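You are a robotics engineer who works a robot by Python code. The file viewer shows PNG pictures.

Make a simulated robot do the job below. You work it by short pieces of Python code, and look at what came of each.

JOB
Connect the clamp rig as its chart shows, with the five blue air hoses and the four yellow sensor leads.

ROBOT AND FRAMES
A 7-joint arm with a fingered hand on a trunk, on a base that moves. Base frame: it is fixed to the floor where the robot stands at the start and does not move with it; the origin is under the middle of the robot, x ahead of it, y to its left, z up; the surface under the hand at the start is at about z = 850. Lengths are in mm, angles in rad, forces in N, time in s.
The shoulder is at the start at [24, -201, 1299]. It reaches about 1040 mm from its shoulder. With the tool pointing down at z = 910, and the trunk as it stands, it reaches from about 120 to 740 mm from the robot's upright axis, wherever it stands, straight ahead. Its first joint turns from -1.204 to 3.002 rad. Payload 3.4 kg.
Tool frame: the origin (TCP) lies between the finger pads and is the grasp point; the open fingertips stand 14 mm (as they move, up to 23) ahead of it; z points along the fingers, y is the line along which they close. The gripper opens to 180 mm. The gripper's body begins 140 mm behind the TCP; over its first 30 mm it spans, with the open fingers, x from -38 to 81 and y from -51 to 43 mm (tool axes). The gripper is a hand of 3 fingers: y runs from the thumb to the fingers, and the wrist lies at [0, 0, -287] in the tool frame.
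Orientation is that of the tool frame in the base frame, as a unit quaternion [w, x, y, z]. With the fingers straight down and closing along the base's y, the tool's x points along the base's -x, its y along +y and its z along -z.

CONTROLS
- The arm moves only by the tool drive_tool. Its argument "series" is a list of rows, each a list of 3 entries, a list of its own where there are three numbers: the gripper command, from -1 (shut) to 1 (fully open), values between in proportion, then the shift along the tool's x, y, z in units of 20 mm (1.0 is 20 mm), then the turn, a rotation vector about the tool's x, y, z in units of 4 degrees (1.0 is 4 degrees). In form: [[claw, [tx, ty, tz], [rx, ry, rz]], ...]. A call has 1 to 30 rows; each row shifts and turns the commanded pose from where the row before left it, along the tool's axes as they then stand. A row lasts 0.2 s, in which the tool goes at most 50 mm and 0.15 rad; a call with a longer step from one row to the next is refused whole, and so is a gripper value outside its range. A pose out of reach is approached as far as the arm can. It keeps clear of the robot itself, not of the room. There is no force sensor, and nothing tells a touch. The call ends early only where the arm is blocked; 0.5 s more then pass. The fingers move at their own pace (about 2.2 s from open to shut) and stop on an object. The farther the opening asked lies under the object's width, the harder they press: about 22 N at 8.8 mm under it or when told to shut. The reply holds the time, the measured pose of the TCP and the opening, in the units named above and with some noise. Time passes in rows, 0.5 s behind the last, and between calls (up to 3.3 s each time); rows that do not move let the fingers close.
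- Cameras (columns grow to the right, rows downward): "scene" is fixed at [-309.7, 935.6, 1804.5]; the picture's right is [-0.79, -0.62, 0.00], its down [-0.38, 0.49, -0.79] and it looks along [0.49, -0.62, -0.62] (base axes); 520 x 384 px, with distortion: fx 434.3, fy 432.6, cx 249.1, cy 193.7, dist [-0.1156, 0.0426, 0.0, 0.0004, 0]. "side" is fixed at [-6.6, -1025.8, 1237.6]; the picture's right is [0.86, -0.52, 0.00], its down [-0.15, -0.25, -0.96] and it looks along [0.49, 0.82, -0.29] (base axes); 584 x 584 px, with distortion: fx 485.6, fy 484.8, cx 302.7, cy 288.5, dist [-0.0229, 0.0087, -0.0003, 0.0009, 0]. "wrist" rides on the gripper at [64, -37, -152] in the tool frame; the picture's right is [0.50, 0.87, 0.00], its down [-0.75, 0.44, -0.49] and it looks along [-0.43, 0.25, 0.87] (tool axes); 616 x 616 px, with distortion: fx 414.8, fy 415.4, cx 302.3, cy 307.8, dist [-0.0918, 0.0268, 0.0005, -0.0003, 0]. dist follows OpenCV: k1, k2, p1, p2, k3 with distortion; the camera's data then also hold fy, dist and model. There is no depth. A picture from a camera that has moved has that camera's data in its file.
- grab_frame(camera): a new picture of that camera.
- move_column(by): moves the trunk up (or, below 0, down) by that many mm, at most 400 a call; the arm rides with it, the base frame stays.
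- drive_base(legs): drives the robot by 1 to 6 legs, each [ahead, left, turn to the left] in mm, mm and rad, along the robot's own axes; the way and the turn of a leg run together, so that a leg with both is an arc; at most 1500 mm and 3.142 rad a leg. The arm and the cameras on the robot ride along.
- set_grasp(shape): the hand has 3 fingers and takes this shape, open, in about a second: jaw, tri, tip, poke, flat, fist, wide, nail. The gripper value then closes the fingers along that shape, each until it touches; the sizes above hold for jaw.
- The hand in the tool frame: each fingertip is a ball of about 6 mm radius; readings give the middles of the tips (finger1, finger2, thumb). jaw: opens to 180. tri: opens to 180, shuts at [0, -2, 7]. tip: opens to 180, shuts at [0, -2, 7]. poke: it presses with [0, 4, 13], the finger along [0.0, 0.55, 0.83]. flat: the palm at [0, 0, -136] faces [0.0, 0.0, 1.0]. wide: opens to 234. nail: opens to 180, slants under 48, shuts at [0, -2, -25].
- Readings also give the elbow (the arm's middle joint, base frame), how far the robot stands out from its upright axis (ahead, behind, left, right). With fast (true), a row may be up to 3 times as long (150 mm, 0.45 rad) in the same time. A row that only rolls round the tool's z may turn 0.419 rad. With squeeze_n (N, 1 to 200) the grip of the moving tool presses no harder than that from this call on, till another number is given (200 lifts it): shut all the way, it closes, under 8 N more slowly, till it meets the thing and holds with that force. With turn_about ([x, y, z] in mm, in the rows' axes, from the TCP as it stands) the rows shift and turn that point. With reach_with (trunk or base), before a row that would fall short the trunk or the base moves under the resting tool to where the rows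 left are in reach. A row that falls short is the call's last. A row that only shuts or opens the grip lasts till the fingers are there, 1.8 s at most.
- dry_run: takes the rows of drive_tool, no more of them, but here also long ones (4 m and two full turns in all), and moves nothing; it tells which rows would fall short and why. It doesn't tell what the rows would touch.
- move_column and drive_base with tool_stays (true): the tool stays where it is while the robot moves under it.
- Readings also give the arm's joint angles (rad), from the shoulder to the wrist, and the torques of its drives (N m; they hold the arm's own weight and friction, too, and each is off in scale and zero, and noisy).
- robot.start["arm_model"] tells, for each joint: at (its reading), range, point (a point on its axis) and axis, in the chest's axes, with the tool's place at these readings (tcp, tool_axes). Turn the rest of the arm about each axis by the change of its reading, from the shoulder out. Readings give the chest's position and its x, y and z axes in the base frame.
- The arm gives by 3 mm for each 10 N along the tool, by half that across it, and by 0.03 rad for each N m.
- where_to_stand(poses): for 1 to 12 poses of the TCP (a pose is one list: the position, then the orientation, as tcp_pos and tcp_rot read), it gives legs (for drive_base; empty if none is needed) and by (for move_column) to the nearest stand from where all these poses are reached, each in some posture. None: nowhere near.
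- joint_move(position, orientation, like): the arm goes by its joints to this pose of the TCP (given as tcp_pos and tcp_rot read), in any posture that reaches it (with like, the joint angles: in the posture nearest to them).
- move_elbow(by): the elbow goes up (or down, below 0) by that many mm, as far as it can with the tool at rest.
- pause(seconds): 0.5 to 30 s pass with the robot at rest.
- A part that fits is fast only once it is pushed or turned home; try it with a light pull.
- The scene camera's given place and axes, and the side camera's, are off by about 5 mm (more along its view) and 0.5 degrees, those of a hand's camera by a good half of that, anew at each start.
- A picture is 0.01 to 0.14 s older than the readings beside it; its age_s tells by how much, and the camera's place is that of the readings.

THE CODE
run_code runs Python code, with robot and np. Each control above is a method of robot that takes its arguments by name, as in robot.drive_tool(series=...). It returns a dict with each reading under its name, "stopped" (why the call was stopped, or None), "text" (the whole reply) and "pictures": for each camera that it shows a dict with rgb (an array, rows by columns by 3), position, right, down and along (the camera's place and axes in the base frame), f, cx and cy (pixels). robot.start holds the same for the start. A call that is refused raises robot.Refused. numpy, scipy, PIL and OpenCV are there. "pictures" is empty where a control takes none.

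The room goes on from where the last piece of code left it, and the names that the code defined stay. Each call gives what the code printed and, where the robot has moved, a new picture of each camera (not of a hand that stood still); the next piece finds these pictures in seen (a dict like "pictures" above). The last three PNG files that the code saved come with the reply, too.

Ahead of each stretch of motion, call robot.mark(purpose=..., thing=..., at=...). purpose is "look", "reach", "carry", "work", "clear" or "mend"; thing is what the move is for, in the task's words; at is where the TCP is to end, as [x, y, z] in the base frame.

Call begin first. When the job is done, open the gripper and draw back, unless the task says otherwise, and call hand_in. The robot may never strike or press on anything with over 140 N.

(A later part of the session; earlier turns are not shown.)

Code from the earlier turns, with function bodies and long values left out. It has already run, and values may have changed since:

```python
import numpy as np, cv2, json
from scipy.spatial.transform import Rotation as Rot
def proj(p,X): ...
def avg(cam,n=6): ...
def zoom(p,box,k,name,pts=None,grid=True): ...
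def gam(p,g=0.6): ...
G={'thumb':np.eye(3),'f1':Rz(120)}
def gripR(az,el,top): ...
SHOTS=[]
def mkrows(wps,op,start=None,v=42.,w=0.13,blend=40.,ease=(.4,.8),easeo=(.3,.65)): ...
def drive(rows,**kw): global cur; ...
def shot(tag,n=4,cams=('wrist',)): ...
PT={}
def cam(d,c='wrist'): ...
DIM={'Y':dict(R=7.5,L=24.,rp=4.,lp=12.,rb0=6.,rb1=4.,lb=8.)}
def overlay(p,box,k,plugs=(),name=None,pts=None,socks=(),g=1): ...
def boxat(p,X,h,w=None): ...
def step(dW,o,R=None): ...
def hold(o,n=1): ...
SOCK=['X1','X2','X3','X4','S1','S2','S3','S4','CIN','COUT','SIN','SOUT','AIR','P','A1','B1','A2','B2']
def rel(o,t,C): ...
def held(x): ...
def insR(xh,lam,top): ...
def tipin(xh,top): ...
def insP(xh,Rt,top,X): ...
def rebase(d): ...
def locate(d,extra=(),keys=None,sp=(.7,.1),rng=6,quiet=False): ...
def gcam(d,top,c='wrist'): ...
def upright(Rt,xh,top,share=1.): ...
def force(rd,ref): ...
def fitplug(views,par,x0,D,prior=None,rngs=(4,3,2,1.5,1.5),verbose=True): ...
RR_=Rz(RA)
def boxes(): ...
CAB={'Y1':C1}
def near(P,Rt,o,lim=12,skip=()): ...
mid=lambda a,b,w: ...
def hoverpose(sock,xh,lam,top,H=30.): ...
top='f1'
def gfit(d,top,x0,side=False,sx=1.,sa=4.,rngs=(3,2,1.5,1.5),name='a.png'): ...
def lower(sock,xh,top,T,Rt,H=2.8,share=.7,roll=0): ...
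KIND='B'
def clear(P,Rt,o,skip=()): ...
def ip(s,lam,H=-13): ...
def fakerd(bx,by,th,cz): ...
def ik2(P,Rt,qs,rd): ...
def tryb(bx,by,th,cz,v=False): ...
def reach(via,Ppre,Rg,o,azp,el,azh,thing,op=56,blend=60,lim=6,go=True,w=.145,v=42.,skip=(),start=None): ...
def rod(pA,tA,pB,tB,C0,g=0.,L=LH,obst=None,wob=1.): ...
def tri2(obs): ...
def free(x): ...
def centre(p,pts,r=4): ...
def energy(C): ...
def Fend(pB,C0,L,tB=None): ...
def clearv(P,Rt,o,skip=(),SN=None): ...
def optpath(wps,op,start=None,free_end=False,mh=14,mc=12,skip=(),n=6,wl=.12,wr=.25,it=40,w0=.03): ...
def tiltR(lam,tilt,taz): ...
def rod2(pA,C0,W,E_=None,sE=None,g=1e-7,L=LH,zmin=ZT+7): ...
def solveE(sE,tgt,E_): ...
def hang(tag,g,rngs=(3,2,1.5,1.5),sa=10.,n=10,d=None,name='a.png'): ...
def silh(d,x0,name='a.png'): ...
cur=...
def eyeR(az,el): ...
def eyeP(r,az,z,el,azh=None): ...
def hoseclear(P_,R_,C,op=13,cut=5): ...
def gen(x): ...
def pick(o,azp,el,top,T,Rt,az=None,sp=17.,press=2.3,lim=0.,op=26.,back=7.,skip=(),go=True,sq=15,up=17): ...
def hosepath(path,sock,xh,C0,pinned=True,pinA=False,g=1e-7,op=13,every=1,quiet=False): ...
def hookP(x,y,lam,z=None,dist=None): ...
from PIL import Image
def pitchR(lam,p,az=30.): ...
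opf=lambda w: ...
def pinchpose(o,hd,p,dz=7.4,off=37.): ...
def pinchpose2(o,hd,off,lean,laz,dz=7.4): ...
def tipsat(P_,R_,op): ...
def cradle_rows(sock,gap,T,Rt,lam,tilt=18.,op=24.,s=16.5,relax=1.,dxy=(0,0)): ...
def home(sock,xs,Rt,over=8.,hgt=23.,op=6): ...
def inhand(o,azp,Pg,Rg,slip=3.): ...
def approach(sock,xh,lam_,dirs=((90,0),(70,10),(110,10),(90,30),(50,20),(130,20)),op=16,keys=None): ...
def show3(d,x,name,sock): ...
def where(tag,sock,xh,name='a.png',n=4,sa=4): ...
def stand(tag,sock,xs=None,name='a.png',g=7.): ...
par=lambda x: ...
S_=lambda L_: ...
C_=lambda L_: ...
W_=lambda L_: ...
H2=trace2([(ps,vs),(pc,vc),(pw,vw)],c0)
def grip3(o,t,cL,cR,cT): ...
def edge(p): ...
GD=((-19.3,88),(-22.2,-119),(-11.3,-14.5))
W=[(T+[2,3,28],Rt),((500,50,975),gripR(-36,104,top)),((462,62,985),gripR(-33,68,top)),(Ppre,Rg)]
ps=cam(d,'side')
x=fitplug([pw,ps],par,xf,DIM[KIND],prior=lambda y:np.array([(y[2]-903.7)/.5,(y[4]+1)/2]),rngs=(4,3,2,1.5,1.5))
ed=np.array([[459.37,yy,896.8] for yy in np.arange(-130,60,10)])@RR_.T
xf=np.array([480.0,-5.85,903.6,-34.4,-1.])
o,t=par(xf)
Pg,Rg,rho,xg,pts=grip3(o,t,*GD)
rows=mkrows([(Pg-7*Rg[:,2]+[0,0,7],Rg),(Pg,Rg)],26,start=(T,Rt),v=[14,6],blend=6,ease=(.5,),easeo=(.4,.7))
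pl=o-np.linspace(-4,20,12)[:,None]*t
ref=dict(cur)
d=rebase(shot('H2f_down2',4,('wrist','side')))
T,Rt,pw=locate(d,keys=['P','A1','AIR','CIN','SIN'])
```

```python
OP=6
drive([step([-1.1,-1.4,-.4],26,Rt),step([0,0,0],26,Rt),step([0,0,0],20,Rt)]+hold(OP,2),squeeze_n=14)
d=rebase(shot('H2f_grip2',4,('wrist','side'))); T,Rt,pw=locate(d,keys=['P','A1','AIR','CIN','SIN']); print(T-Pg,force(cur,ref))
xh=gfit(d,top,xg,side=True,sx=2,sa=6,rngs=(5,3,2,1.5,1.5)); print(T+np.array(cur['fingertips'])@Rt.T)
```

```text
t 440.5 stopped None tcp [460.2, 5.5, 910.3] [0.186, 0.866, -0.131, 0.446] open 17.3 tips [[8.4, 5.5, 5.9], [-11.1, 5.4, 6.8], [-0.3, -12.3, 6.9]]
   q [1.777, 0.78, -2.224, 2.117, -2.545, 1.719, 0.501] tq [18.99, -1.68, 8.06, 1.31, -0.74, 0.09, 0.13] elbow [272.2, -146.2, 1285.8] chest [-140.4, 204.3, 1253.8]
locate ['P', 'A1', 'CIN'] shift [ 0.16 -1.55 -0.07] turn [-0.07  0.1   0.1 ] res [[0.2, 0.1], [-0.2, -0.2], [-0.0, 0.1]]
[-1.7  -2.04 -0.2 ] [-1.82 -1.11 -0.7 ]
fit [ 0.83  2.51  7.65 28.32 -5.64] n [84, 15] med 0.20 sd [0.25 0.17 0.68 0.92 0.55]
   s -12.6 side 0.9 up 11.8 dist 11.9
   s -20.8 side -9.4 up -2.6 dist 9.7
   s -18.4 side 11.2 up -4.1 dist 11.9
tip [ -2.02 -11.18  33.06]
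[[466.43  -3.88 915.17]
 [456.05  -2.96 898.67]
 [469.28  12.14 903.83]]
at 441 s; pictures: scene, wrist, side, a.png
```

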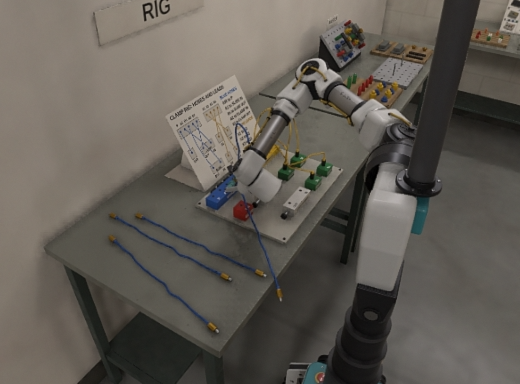

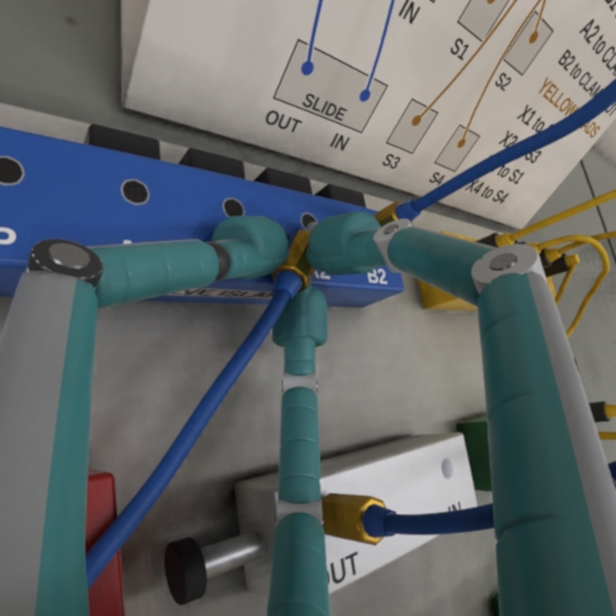

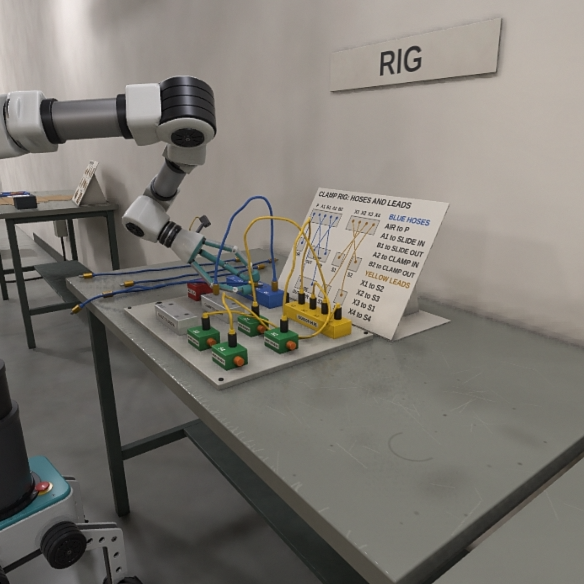

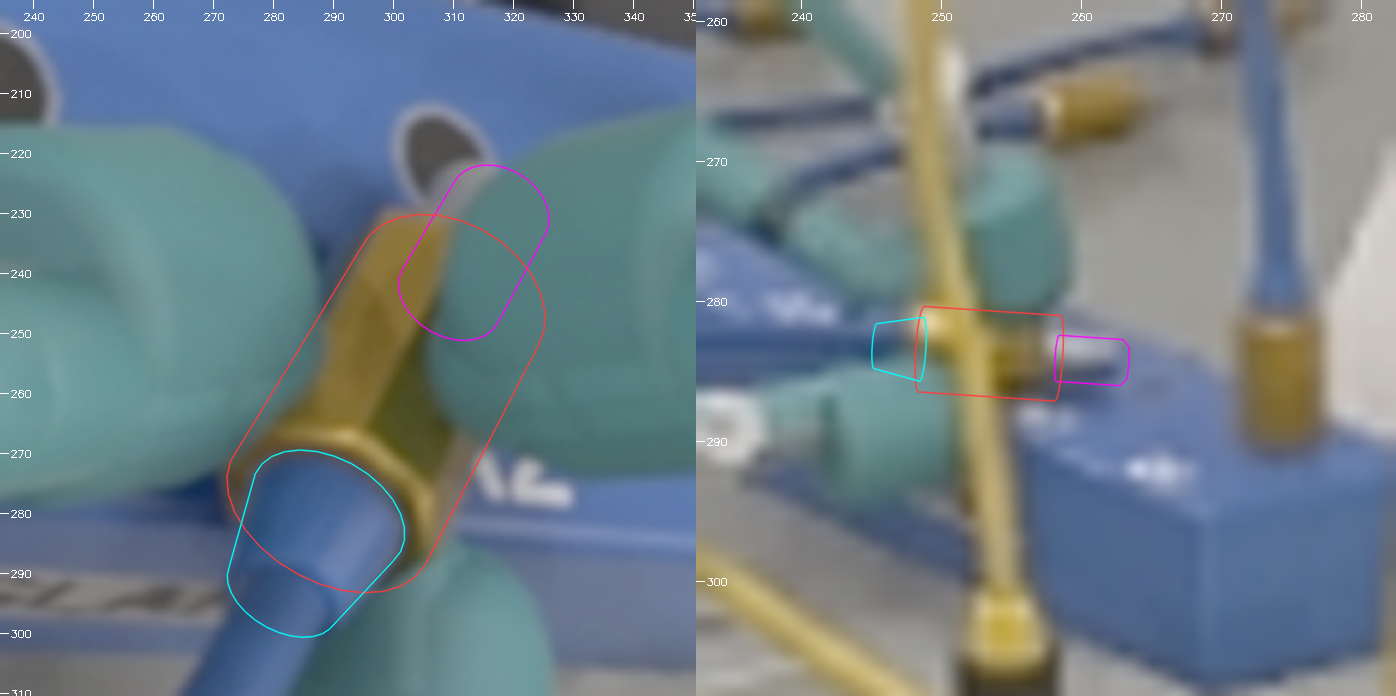

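```python
CAB.pop('H2')
for lam_ in (-40,-44,-48,-52):
    Ri=insR(xh,lam_,top); print(lam_,near(insP(xh,Ri,top,PT['A2']-[0,0,13]),Ri,14,18))
lam=-46; Ph,Ri=hoverpose('A2',xh,lam,top,H=16)
wps=[(T+[-6,6,24],mid(Rt,gripR(-33,68,top),.15)),((466,50,962),gripR(-34,68,top)),((494,50,962),gripR(-42,106,top)),(Ph+[0,14,8],Ri),(Ph,Ri)]
rows=mkrows(wps,OP,start=(T,Rt),v=[14,26,26,18,8],w=.135,blend=[10,25,25,8],ease=(.25,.55,.8)); path=mkrows.path; print(len(rows))
for P_,R_ in path:
    o_,t_=held(xh); b_=P_+R_@G[top]@(o_-31.6*t_); print(P_.round(),'pull %.0f'%(np.linalg.norm(b_-H2[-12])-np.linalg.norm(H2[0]-H2[-12])),'tip z %.0f'%(P_+R_@tipin(xh,top))[2],near(P_,R_,13,18,skip=('table',)))
print(robot.dry_run(series=rows+[step([0,0,-34],OP,Ri)])['text'])
```

```text
-40 {'~H1': (-2.2, 'f2p'), 'man': (2.6, 'f1d'), 'chart': (5.6, 'cam'), 'plugB2': (14.3, 'f1d')}
-44 {'~H1': (-1.0, 'f2p'), 'man': (2.6, 'f1d'), 'chart': (7.7, 'cam'), 'plugB2': (12.2, 'f1d')}
-48 {'~H1': (0.0, 'f2p'), 'man': (2.6, 'f1d'), 'plugB2': (10.0, 'f1d'), 'chart': (10.3, 'cam')}
-52 {'~H1': (1.1, 'f2p'), 'man': (2.6, 'f1d'), 'plugB2': (7.7, 'f1d'), 'chart': (13.5, 'cam')}
at depth {'man': (-1.7, 'f1d'), '~H1': (0.6, 'f2p'), 'chart': (8.4, 'cam'), 'plugB2': (10.7, 'f1d')}
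18
[459.   5. 914.] pull -0 tip z 905 {'man': (2.9, 'f2d'), 'cl': (8.4, 'f2m'), 'plugCOUT': (9.3, 'f2m'), '~H1': (16.2, 'f2p'), 'clrod': (16.6, 'f2m')}
[457.   7. 921.] pull -2 tip z 911 {'man': (9.2, 'f2d'), 'plugCOUT': (9.8, 'f2m'), '~H1': (14.8, 'f2m'), 'cl': (16.4, 'f2m')}
[455.  10. 931.] pull -4 tip z 920 {'plugCOUT': (15.0, 'f2m'), '~H1': (15.1, 'f2m')}
[456.  19. 940.] pull -6 tip z 925 {}
[459.  28. 947.] pull -8 tip z 928 {}
[462.  37. 953.] pull -8 tip z 930 {}
[466.  43. 957.] pull -7 tip z 932 {}
[471.  47. 960.] pull -4 tip z 932 {}
[476.  50. 962.] pull 1 tip z 931 {}
[481.  50. 962.] pull 6 tip z 929 {}
[486.  48. 962.] pull 12 tip z 928 {}
[491.  43. 961.] pull 20 tip z 926 {'~H1': (15.1, 'palm')}
[495.  30. 960.] pull 30 tip z 925 {'~H1': (7.2, 'palm')}
[497.  13. 957.] pull 40 tip z 923 {'~H1': (0.3, 'f2p')}
[498.  -3. 954.] pull 50 tip z 920 {'~H1': (-7.4, 'f2p')}
[498. -10. 951.] pull 53 tip z 917 {'~H1': (-2.6, 'f2p')}
[498. -15. 948.] pull 55 tip z 914 {'~H1': (1.2, 'f2p')}
[498. -17. 947.] pull 56 tip z 913 {'~H1': (3.0, 'f2p'), 'plugB2': (16.6, 'f1d')}
every row is in reach
fingertips at the last pose, as now bent (base frame): [[504.0, -21.0, 903.0], [486.0, -17.0, 911.0], [502.0, -3.0, 910.0]]
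at 441 s; pictures: scene, wrist, side
```

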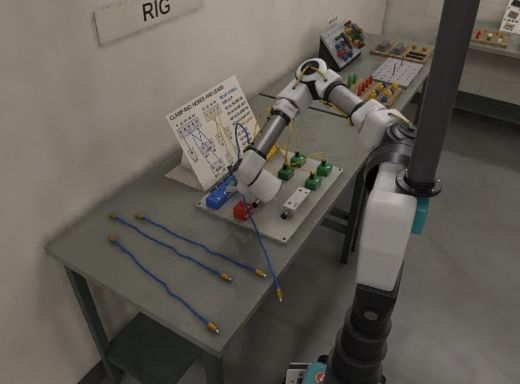

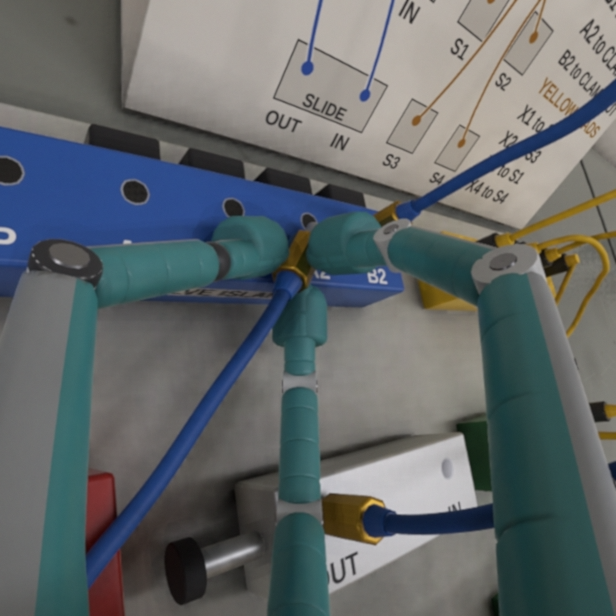

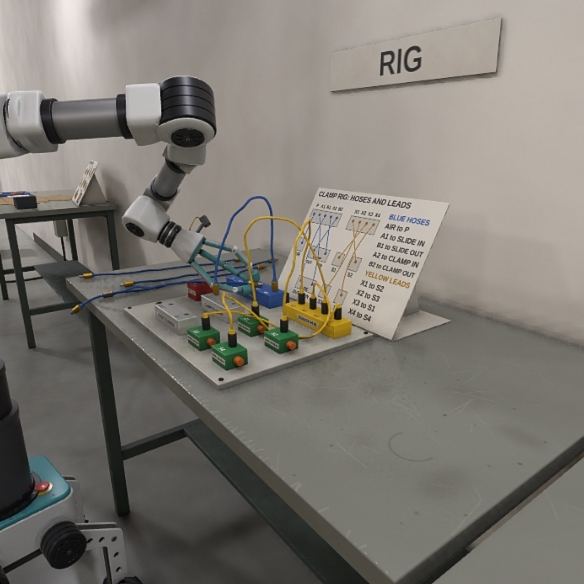

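```python
robot.mark(purpose="carry",thing="far plug of the second blue hose to A2",at=Ph.tolist())
drive(rows+hold(OP,1))
d,T,Rt,x,e=where('A2_hover2','A2',xh,sa=6)
zoom(gam(d['scene'],.7),(200,100,310,310),5,'z_scene.png');
```

```text
t 444.9 stopped None tcp [500.4, -16.1, 947.6] [-0.113, 0.958, -0.147, -0.218] open 17.0 tips [[9.8, 2.0, 4.0], [-10.0, 8.0, 7.1], [-0.3, -11.4, 4.9]]
   q [1.625, 0.869, -1.922, 0.778, -0.983, 1.709, -1.136] tq [23.2, 0.52, 7.59, -0.59, 0.9, 0.19, 0.12] elbow [261.9, -172.4, 1252.8] chest [-140.2, 203.4, 1257.6]
locate ['CIN', 'P', 'A1', 'B1'] shift [-0.47 -0.42 -0.48] turn [-0.04  0.05 -0.01] res [[-0.0, 0.0], [0.1, 0.1], [0.0, -0.0], [-0.0, -0.1]]
fit [ 1.28  1.84  7.23 15.81 -9.9 ] n [82, 11] med 0.15 sd [0.23 0.19 0.64 1.08 0.54]
   s -16.3 side 1.3 up 12.5 dist 12.6
   s -19.7 side -9.3 up -5.2 dist 10.7
   s -18.4 side 11.9 up -0.3 dist 11.9
tip [-3.71 -5.95 34.72]
tip - A2 [-0.03  5.54 16.59] axis [-4.99 11.68]
by the old fit [ 2.45  0.42 15.77]
at 453 s; pictures: scene, wrist, side, a.png, z_scene.png
```

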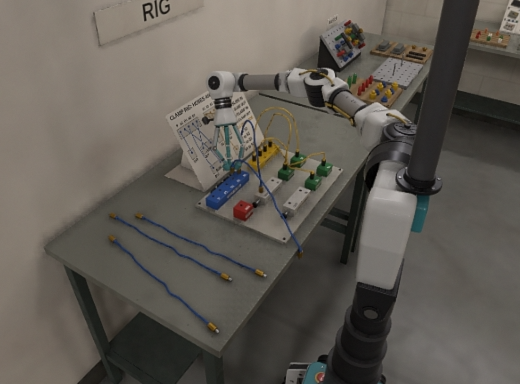

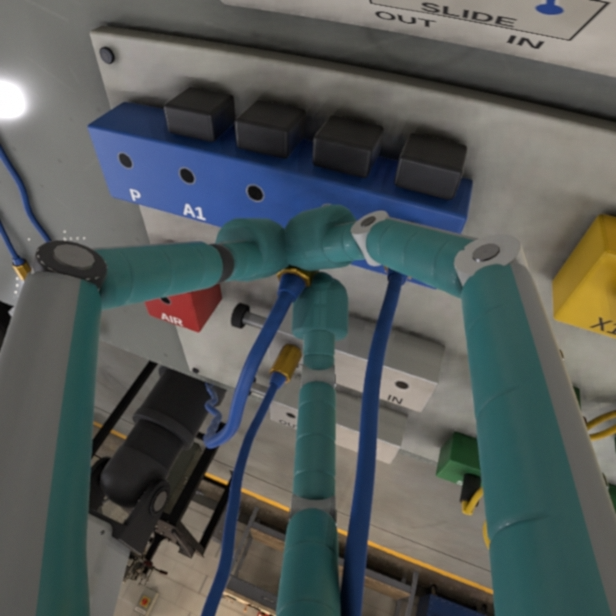

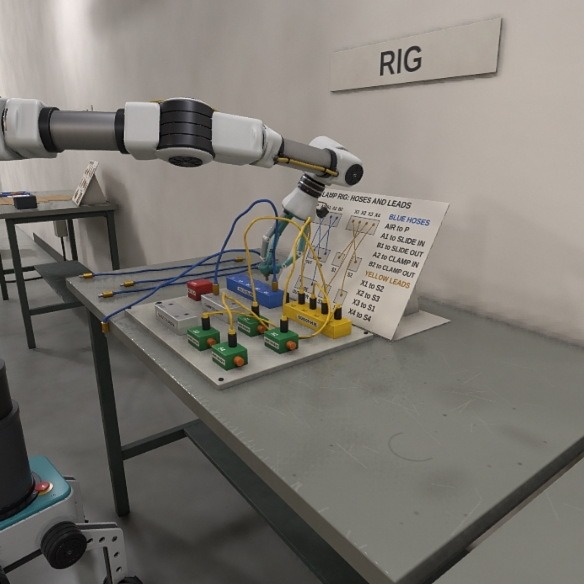

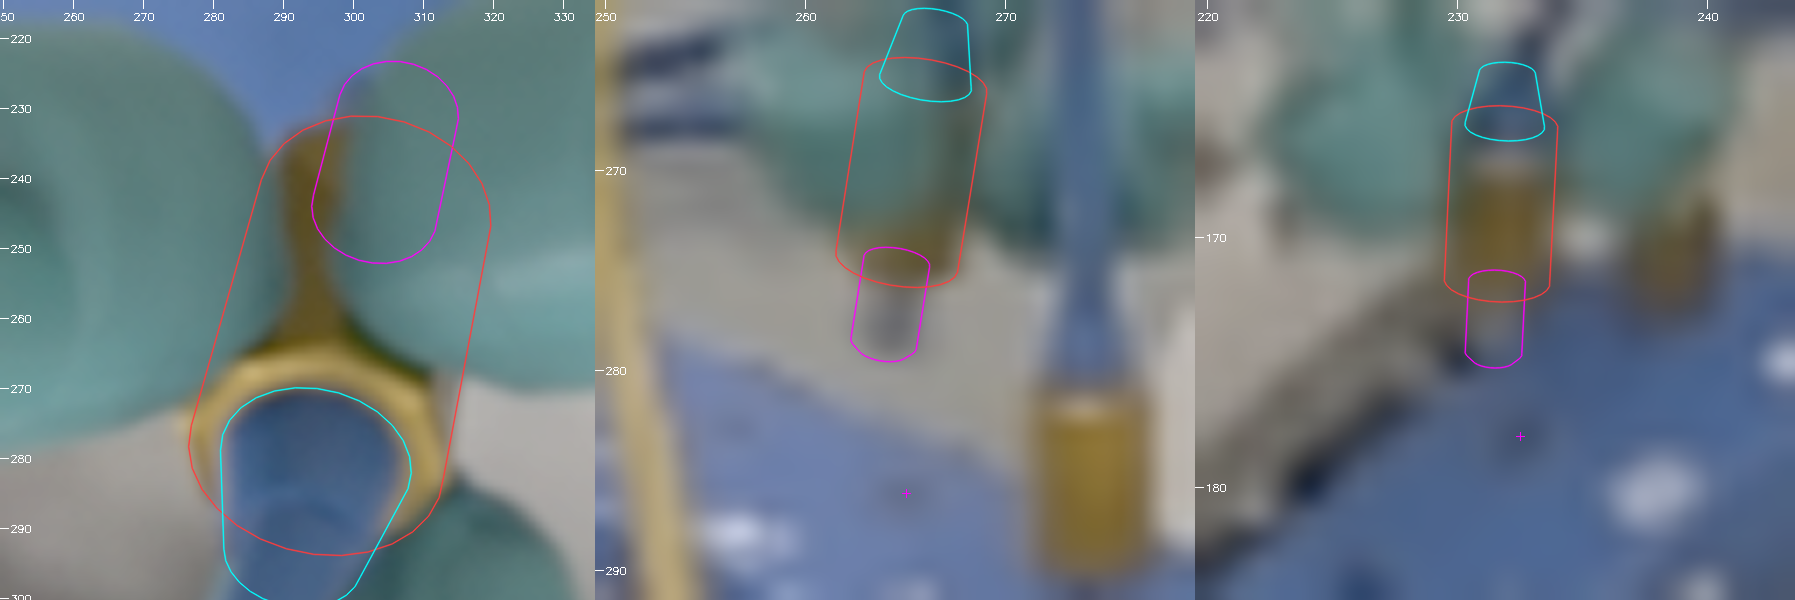

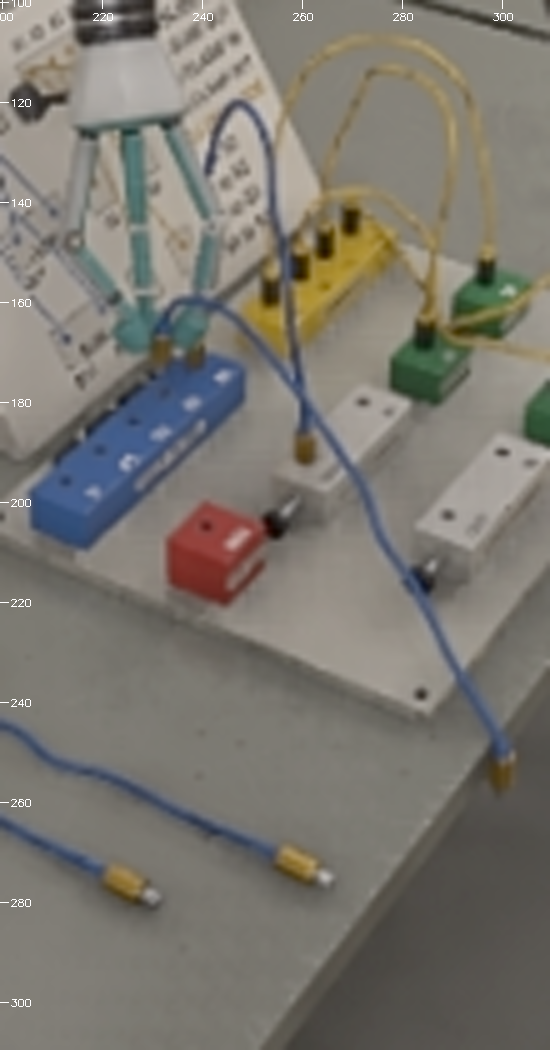

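```python
def where(tag,sock,xh,name='a.png',n=2,sa=4,ns=3,keys=None,rngs=(3,2,1.5,1.2)):
    d=rebase(shot(tag,n,('wrist',))); d['side']=avg('side',ns)[0]; d['scene']=avg('scene',ns)[0]; T,Rt,pc=locate(d,keys=keys or [k for k in SOCK if k!=sock])
    x=gfit(d,top,xh,side=True,sx=.8,sa=sa,rngs=rngs,name=name); e=T+Rt@tipin(x,top)-PT[sock]; e0=T+Rt@tipin(xh,top)-PT[sock]
    show3(d,x,name,sock); print('by the old fit',e0); return d,T,Rt,x,e
xh=x
d,T,Rt,x,e=where('A2_hover3','A2',xh,sa=6)
for roll in (0,6,12):
    R2=Rot.from_euler('z',roll,degrees=True).as_matrix()@upright(Rt,x,top,.95); P2=insP(x,R2,top,PT['A2']-[0,0,13]); print(roll,R2[:,2].round(2),near(P2,R2,14,20))
```

```text
locate ['CIN', 'SOUT', 'P', 'A1', 'B1'] shift [-0.43 -0.36 -0.3 ] turn [-0.08  0.06 -0.02] res [[-0.1, -0.0], [0.1, 0.1], [0.0, 0.1], [0.1, 0.0], [-0.1, -0.1]]
fit [  1.76   1.92   7.64  25.76 -11.06] n [52, 7] med 0.17 sd [0.47 0.44 0.81 2.81 2.74]
   s -14.4 side 1.7 up 12.6 dist 12.7
   s -20.6 side -8.9 up -4.4 dist 9.9
   s -18.9 side 12.3 up 0.4 dist 12.3
tip [ -3.8  -10.45  33.27]
tip - A2 [ 3.16  2.29 16.09] axis [2.45 5.41]
by the old fit [-0.08  5.63 16.92]
0 [-0.42  0.2  -0.88] {'~H1': (-8.9, 'f2p'), 'chart': (2.2, 'cam'), 'man': (3.3, 'f1d'), 'plugB2': (11.9, 'f1d')}
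6 [-0.44  0.15 -0.88] {'~H1': (-10.7, 'f2p'), 'chart': (-0.0, 'cam'), 'man': (3.3, 'f1d'), 'plugB2': (15.0, 'f1d')}
12 [-0.46  0.11 -0.88] {'~H1': (-8.7, 'f2p'), 'chart': (-0.7, 'cam'), 'man': (3.3, 'f1d'), 'plugB2': (17.7, 'f1d')}
at 453 s; pictures: a.png
```

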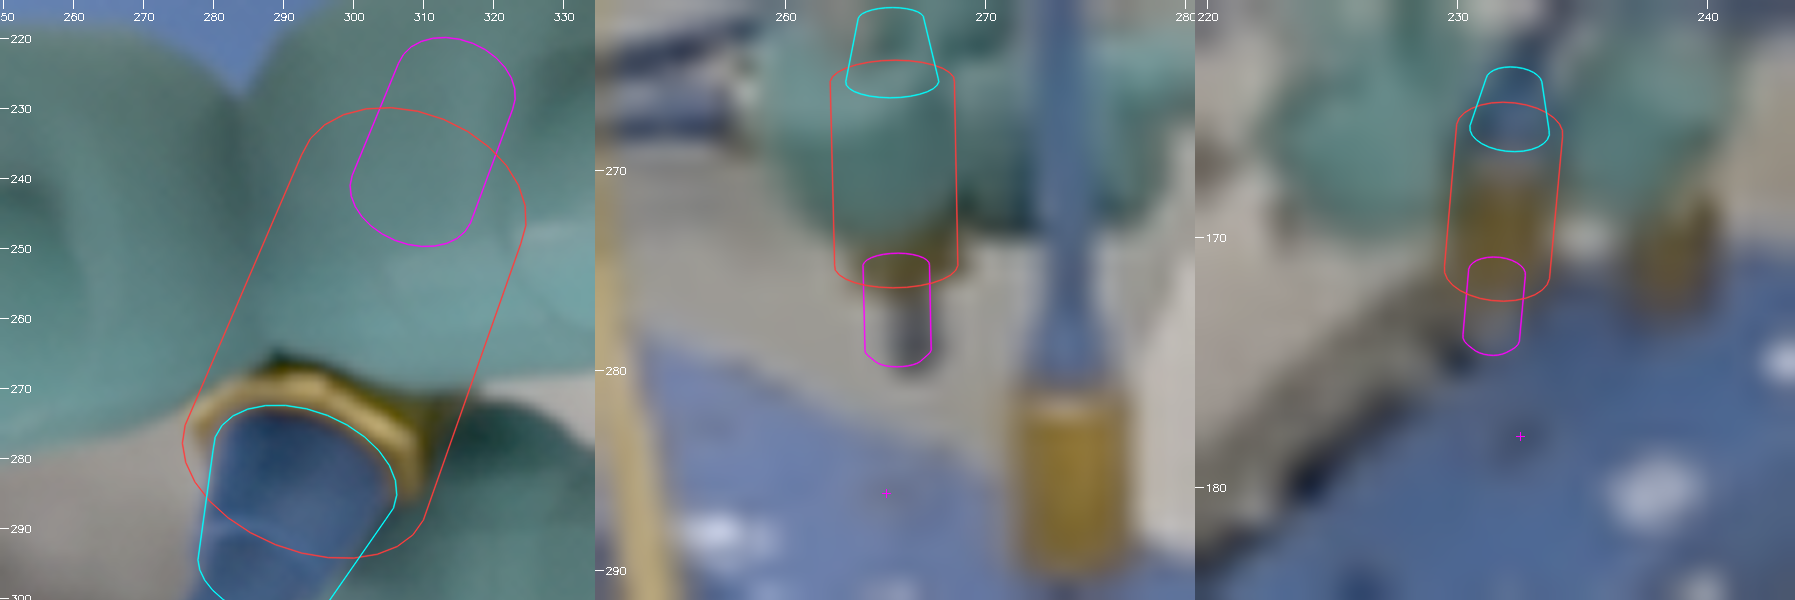

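```python
d=rebase(shot('A2_hover4',6,('wrist',))); d['side']=avg('side',20)[0]; d['scene']=avg('scene',20)[0]; T,Rt,pw=locate(d,keys=[k for k in SOCK if k!='A2'])
zoom(gam(d['wrist'],.6),(200,190,420,370),6,'b.png')
gw,gs,gc=gcam(d,top),gcam(d,top,'side'),gcam(d,top,'scene')
for x0 in ([1.76,1.9,7.6,28,-11],[1.2,2.5,7.6,30,-8],[2.2,2.,8.,26,-13]):
    x0=np.array(x0,float); x=fitplug([gw,gs,gc],held,x0,DIM[KIND],prior=lambda y:np.r_[(y[0]-x0[0])/2,(y[2]-x0[2])/1.5,(y[3:]-x0[3:])/10],rngs=(2,1.5,1.2,1.2))
show3(d,x,'a.png','A2')
Image.fromarray(np.hstack([zoom(gam(d['side'],.6),(250,262,280,292),24,None),zoom(gam(d['scene'],.6),(218,155,248,185),24,None)])).save('c.png')
```

```text
locate ['CIN', 'SOUT', 'P', 'A1', 'B1'] shift [-0.43 -0.36 -0.3 ] turn [-0.08  0.06 -0.02] res [[-0.2, -0.0], [0.2, 0.1], [0.0, 0.1], [0.1, 0.0], [-0.1, -0.1]]
fit [  1.9    1.24   8.32  31.68 -12.15] n [53, 8, 13] med 0.16 sd [0.44 0.34 0.84 2.11 2.53]
fit [  1.68   1.28   8.38  32.1  -13.29] n [53, 8, 12] med 0.17 sd [0.45 0.33 0.83 2.04 2.54]
fit [  1.82   1.3    8.56  31.8  -13.1 ] n [51, 9, 13] med 0.16 sd [0.42 0.32 0.82 2.06 2.5 ]
tip - A2 [ 5.94  0.66 15.16] axis [8.01 2.59]
at 453 s; pictures: b.png, a.png, c.png
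```

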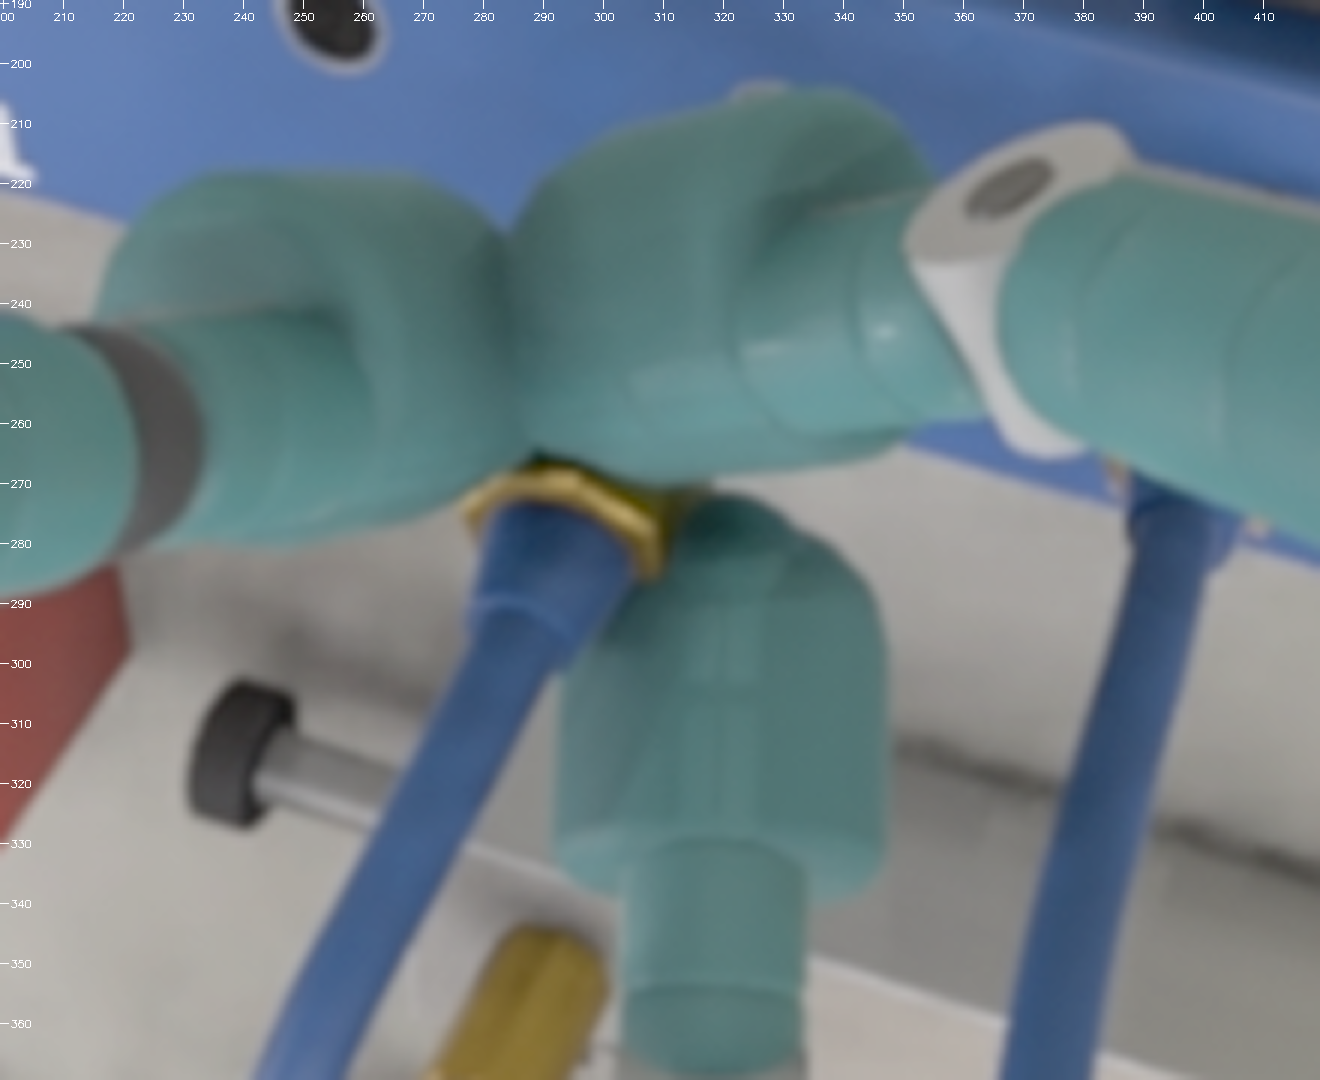

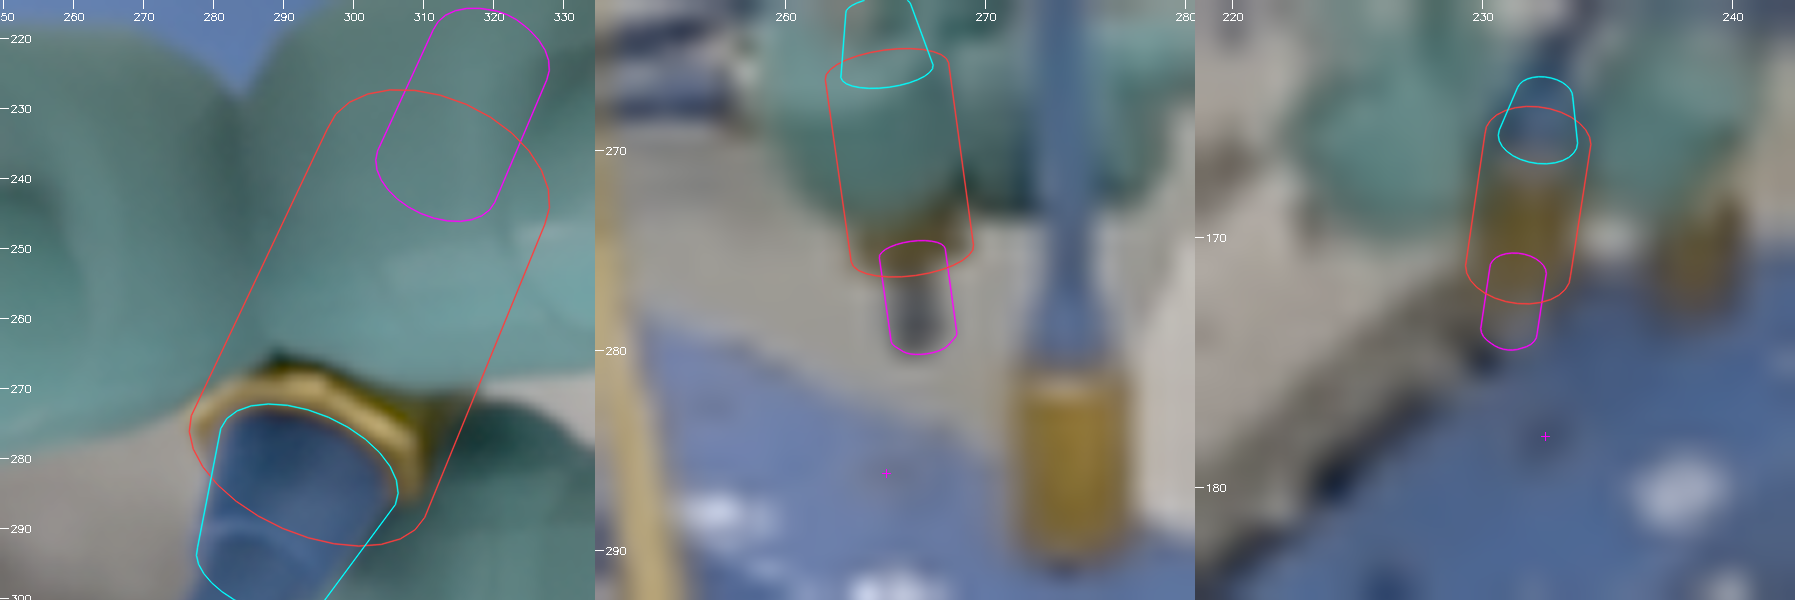

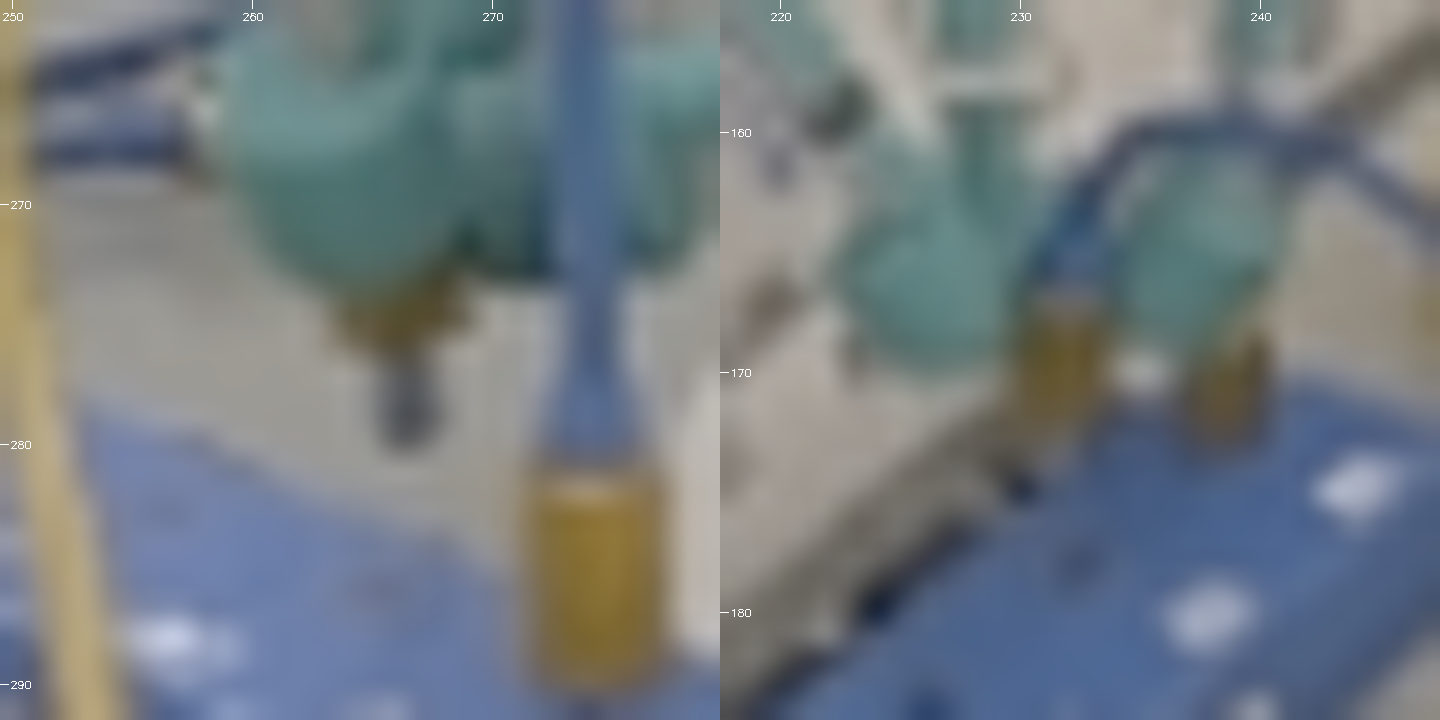

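```python
xh=np.array([1.75,1.45,8.3,30.7,-12.3]); print(T+Rt@tipin(xh,top)-PT['A2'],np.degrees(Rt@G[top]@held(xh)[1])[:2])
for sh in (.5,.7,.9):
  for roll in (0,-6,-12,-18):
    R2=Rot.from_euler('z',roll,degrees=True).as_matrix()@upright(Rt,xh,top,sh); P2=insP(xh,R2,top,PT['A2']-[0,0,6]); c=clear(P2,R2,14); c2=clear(P2-[0,0,7],R2,14); print(sh,roll,c['chart'],c2['chart'],c['plugB2'],c2['plugB2'],c2['man'])
```

```text
[ 5.34  0.84 15.36] [6.7  2.79]
0.5 0 (4.5, 'cam') (1.0, 'cam') (10.4, 'f1d') (10.4, 'f1d') (3.3, 'f1d')
0.5 -6 (8.8, 'cam') (5.3, 'cam') (7.2, 'f1d') (7.2, 'f1d') (3.3, 'f1d')
0.5 -12 (14.5, 'cam') (11.0, 'cam') (3.6, 'f1d') (3.6, 'f1d') (3.3, 'f1d')
0.5 -18 (21.5, 'cam') (17.9, 'cam') (-0.3, 'f1d') (-0.3, 'f1d') (3.3, 'f1d')
0.7 0 (-0.2, 'cam') (-3.7, 'cam') (11.1, 'f1d') (11.1, 'f1d') (3.2, 'f1d')
0.7 -6 (4.0, 'cam') (0.5, 'cam') (7.8, 'f1d') (7.8, 'f1d') (3.2, 'f1d')
0.7 -12 (9.6, 'cam') (6.1, 'cam') (4.3, 'f1d') (4.3, 'f1d') (3.2, 'f1d')
0.7 -18 (16.6, 'cam') (13.1, 'cam') (0.4, 'f1d') (0.4, 'f1d') (3.2, 'f1d')
0.9 0 (-4.9, 'cam') (-8.5, 'cam') (11.7, 'f1d') (11.7, 'f1d') (3.1, 'f1d')
0.9 -6 (-0.8, 'cam') (-4.3, 'cam') (8.4, 'f1d') (8.4, 'f1d') (3.1, 'f1d')
0.9 -12 (4.8, 'cam') (1.3, 'cam') (5.0, 'f1d') (5.0, 'f1d') (3.1, 'f1d')
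0.9 -18 (11.8, 'cam') (8.3, 'cam') (1.1, 'f1d') (1.1, 'f1d') (3.1, 'f1d')
at 453 s; pictures: none, as the robot has not moved
```

```python
lower('A2',xh,top,T,Rt,share=.6,H=2.8,roll=-10)
def where(tag,sock,xh,name='a.png',n=2,sa=6,ns=3,rngs=(3,2,1.5,1.2),fresh=True):
    if fresh:
        d=rebase(shot(tag,n,('wrist',))); d['side']=avg('side',ns)[0]; d['scene']=avg('scene',ns)[0]
    else: d=SHOTS[-1]
    T,Rt,pc=locate(d,keys=[k for k in SOCK if k!=sock]); V=[gcam(d,top),gcam(d,top,'side'),gcam(d,top,'scene')]; x0=np.array(xh,float)
    x=fitplug(V,held,x0,DIM[KIND],prior=lambda y:np.r_[(y[0]-x0[0])/1.,(y[2]-x0[2])/1.,(y[3:]-x0[3:])/sa],rngs=rngs); rel(*held(x),np.array(d['rd']['fingertips'])@G[top])
    e=T+Rt@tipin(x,top)-PT[sock]; show3(d,x,name,sock); print('by the old fit',T+Rt@tipin(xh,top)-PT[sock]); return d,T,Rt,x,e
d,T,Rt,x,e=where('A2_low2','A2',xh)
```

```text
at depth {'~H1': (-2.6, 'f2p'), 'man': (2.5, 'f1d'), 'plugB2': (5.2, 'f1d'), 'chart': (6.0, 'cam')}
t 454.3 stopped None tcp [496.8, -16.2, 935.8] [-0.118, 0.933, -0.236, -0.245] open 13.6 tips [[7.0, -4.5, 3.3], [-3.4, 12.8, 5.2], [-0.5, -10.4, 5.0]]
   q [1.58, 0.874, -1.913, 0.749, -0.929, 1.707, -0.99] tq [22.39, 0.61, 7.16, -1.01, 1.06, 0.35, 0.07] elbow [259.4, -175.8, 1242.0] chest [-140.1, 203.2, 1257.6]
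locate ['CIN', 'SIN', 'P', 'A1', 'B1'] shift [-0.17 -0.07 -0.51] turn [-0.03  0.06  0.03] res [[-0.2, 0.0], [0.1, 0.1], [0.1, 0.1], [0.0, -0.1], [-0.0, -0.1]]
fit [  1.64   1.19   8.71  32.68 -14.92] n [53, 9, 11] med 0.18 sd [0.39 0.33 0.69 2.18 2.19]
   s -16.5 side -1.6 up 11.5 dist 11.6
   s -20.3 side -10.4 up -6.3 dist 12.1
   s -19.7 side 7.3 up 9.1 dist 11.6
tip - A2 [1.28 1.24 2.76] axis [5.74 0.96]
by the old fit [-0.4   1.29  3.14]
at 454 s; pictures: scene, wrist, side, a.png
```

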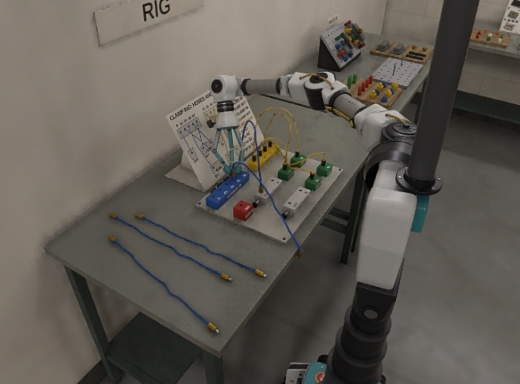

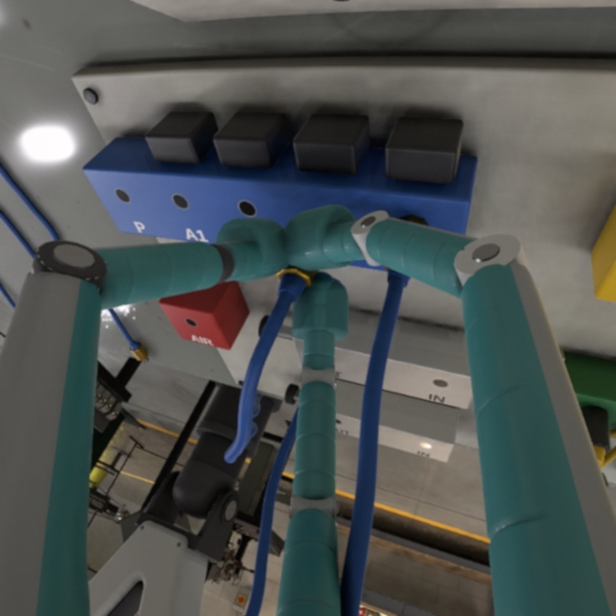

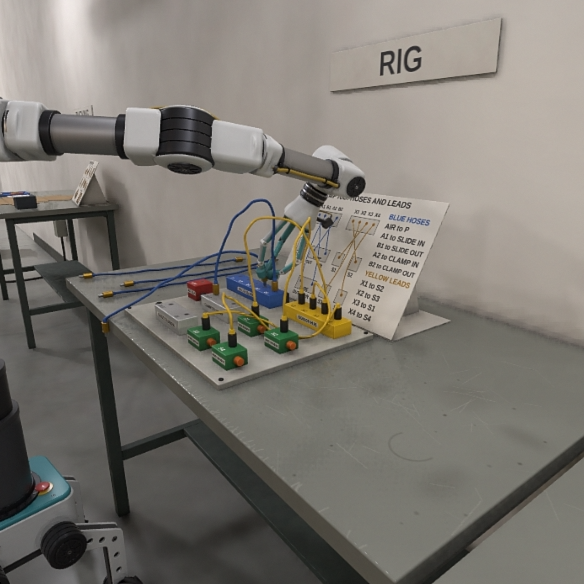

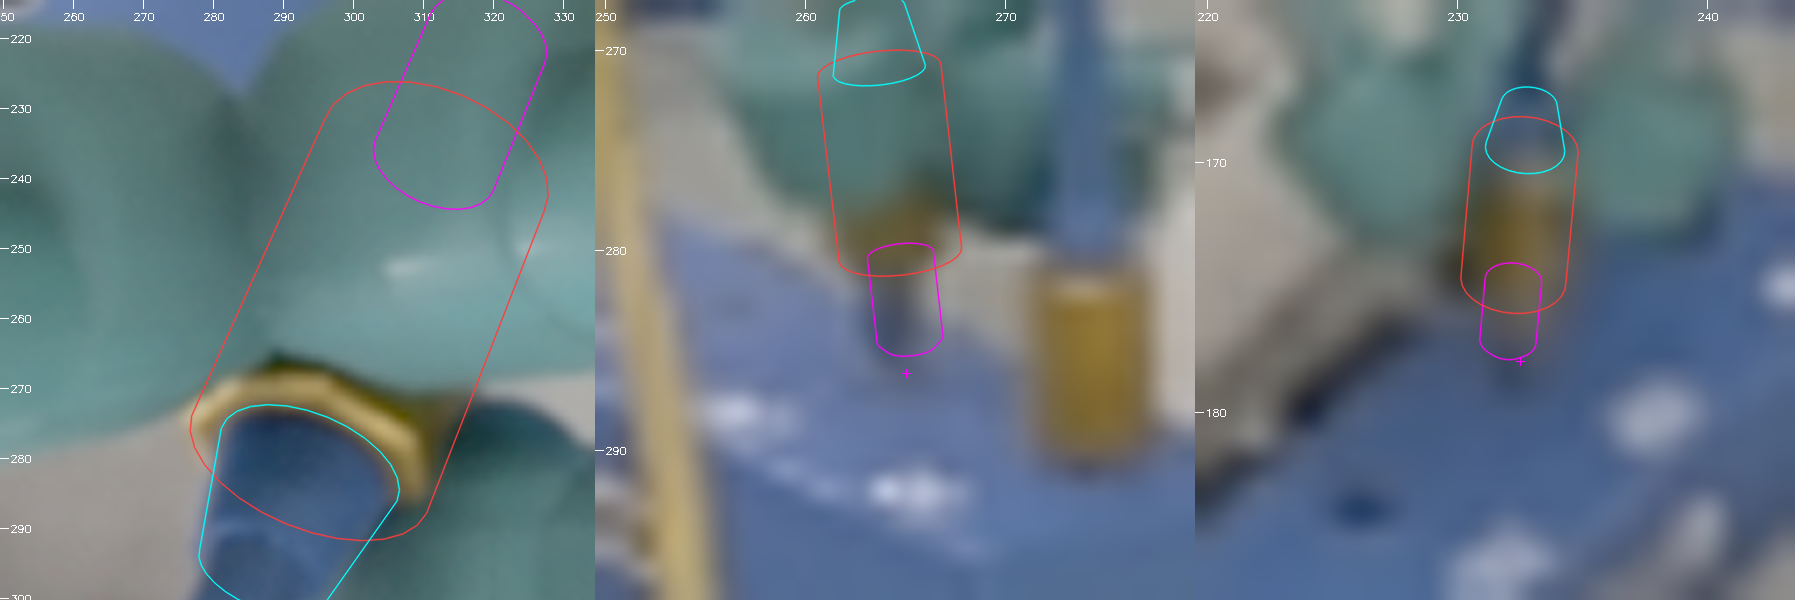

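```python
d['side']=avg('side',24)[0]; d['scene']=avg('scene',24)[0]
dref=[s for s in SHOTS if s['tag']=='A2_low'][-1]
ims=[np.hstack([zoom(gam(q['side'],.6),(256,274,274,291),26,None,pts=proj(cam(q,'side'),PT['A2'])),zoom(gam(q['scene'],.6),(224,166,242,183),26,None,pts=proj(cam(q,'scene'),PT['A2']))]) for q in (dref,d)]
Image.fromarray(np.vstack(ims)).save('b.png')
def cen(p,x0,x1,ys):
    out=[]
    for y in ys:
        r=p['rgb'][y,x0:x1].astype(float); w=np.clip(r[:,0]-r[:,2]-8,0,None); out.append((w@np.arange(x0,x1)/max(w.sum(),1e-9)).round(2))
    return out
for q in (dref,d): print(cen(q['side'],259,270,range(277,282)),cen(q['scene'],228,237,range(170,177)))
d,T,Rt,x,e=where('A2_low2','A2',xh,fresh=False,rngs=(1.8,1.5,1.2))
```

```text
[np.float64(0.0), np.float64(0.0), np.float64(0.0), np.float64(0.0), np.float64(0.0)] [np.float64(0.0), np.float64(232.62), np.float64(232.46), np.float64(232.33), np.float64(232.09), np.float64(232.12), np.float64(0.0)]
[np.float64(0.0), np.float64(265.26), np.float64(264.55), np.float64(264.51), np.float64(265.56)] [np.float64(0.0), np.float64(232.67), np.float64(232.59), np.float64(232.47), np.float64(232.36), np.float64(232.33), np.float64(0.0)]
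locate ['CIN', 'SIN', 'P', 'A1', 'B1'] shift [-0.17 -0.07 -0.51] turn [-0.03  0.06  0.03] res [[-0.2, 0.0], [0.1, 0.1], [0.1, 0.1], [0.0, -0.1], [-0.0, -0.1]]
fit [  1.59   0.87   8.73  34.3  -15.12] n [54, 8, 11] med 0.17 sd [0.39 0.31 0.7  2.   2.23]
   s -16.4 side -1.4 up 11.4 dist 11.5
   s -20.4 side -10.2 up -6.5 dist 12.0
   s -19.9 side 7.3 up 9.0 dist 11.6
tip - A2 [1.98 0.44 2.63] axis [ 6.8  -0.21]
by the old fit [-0.4   1.29  3.14]
at 454 s; pictures: b.png, a.png
```

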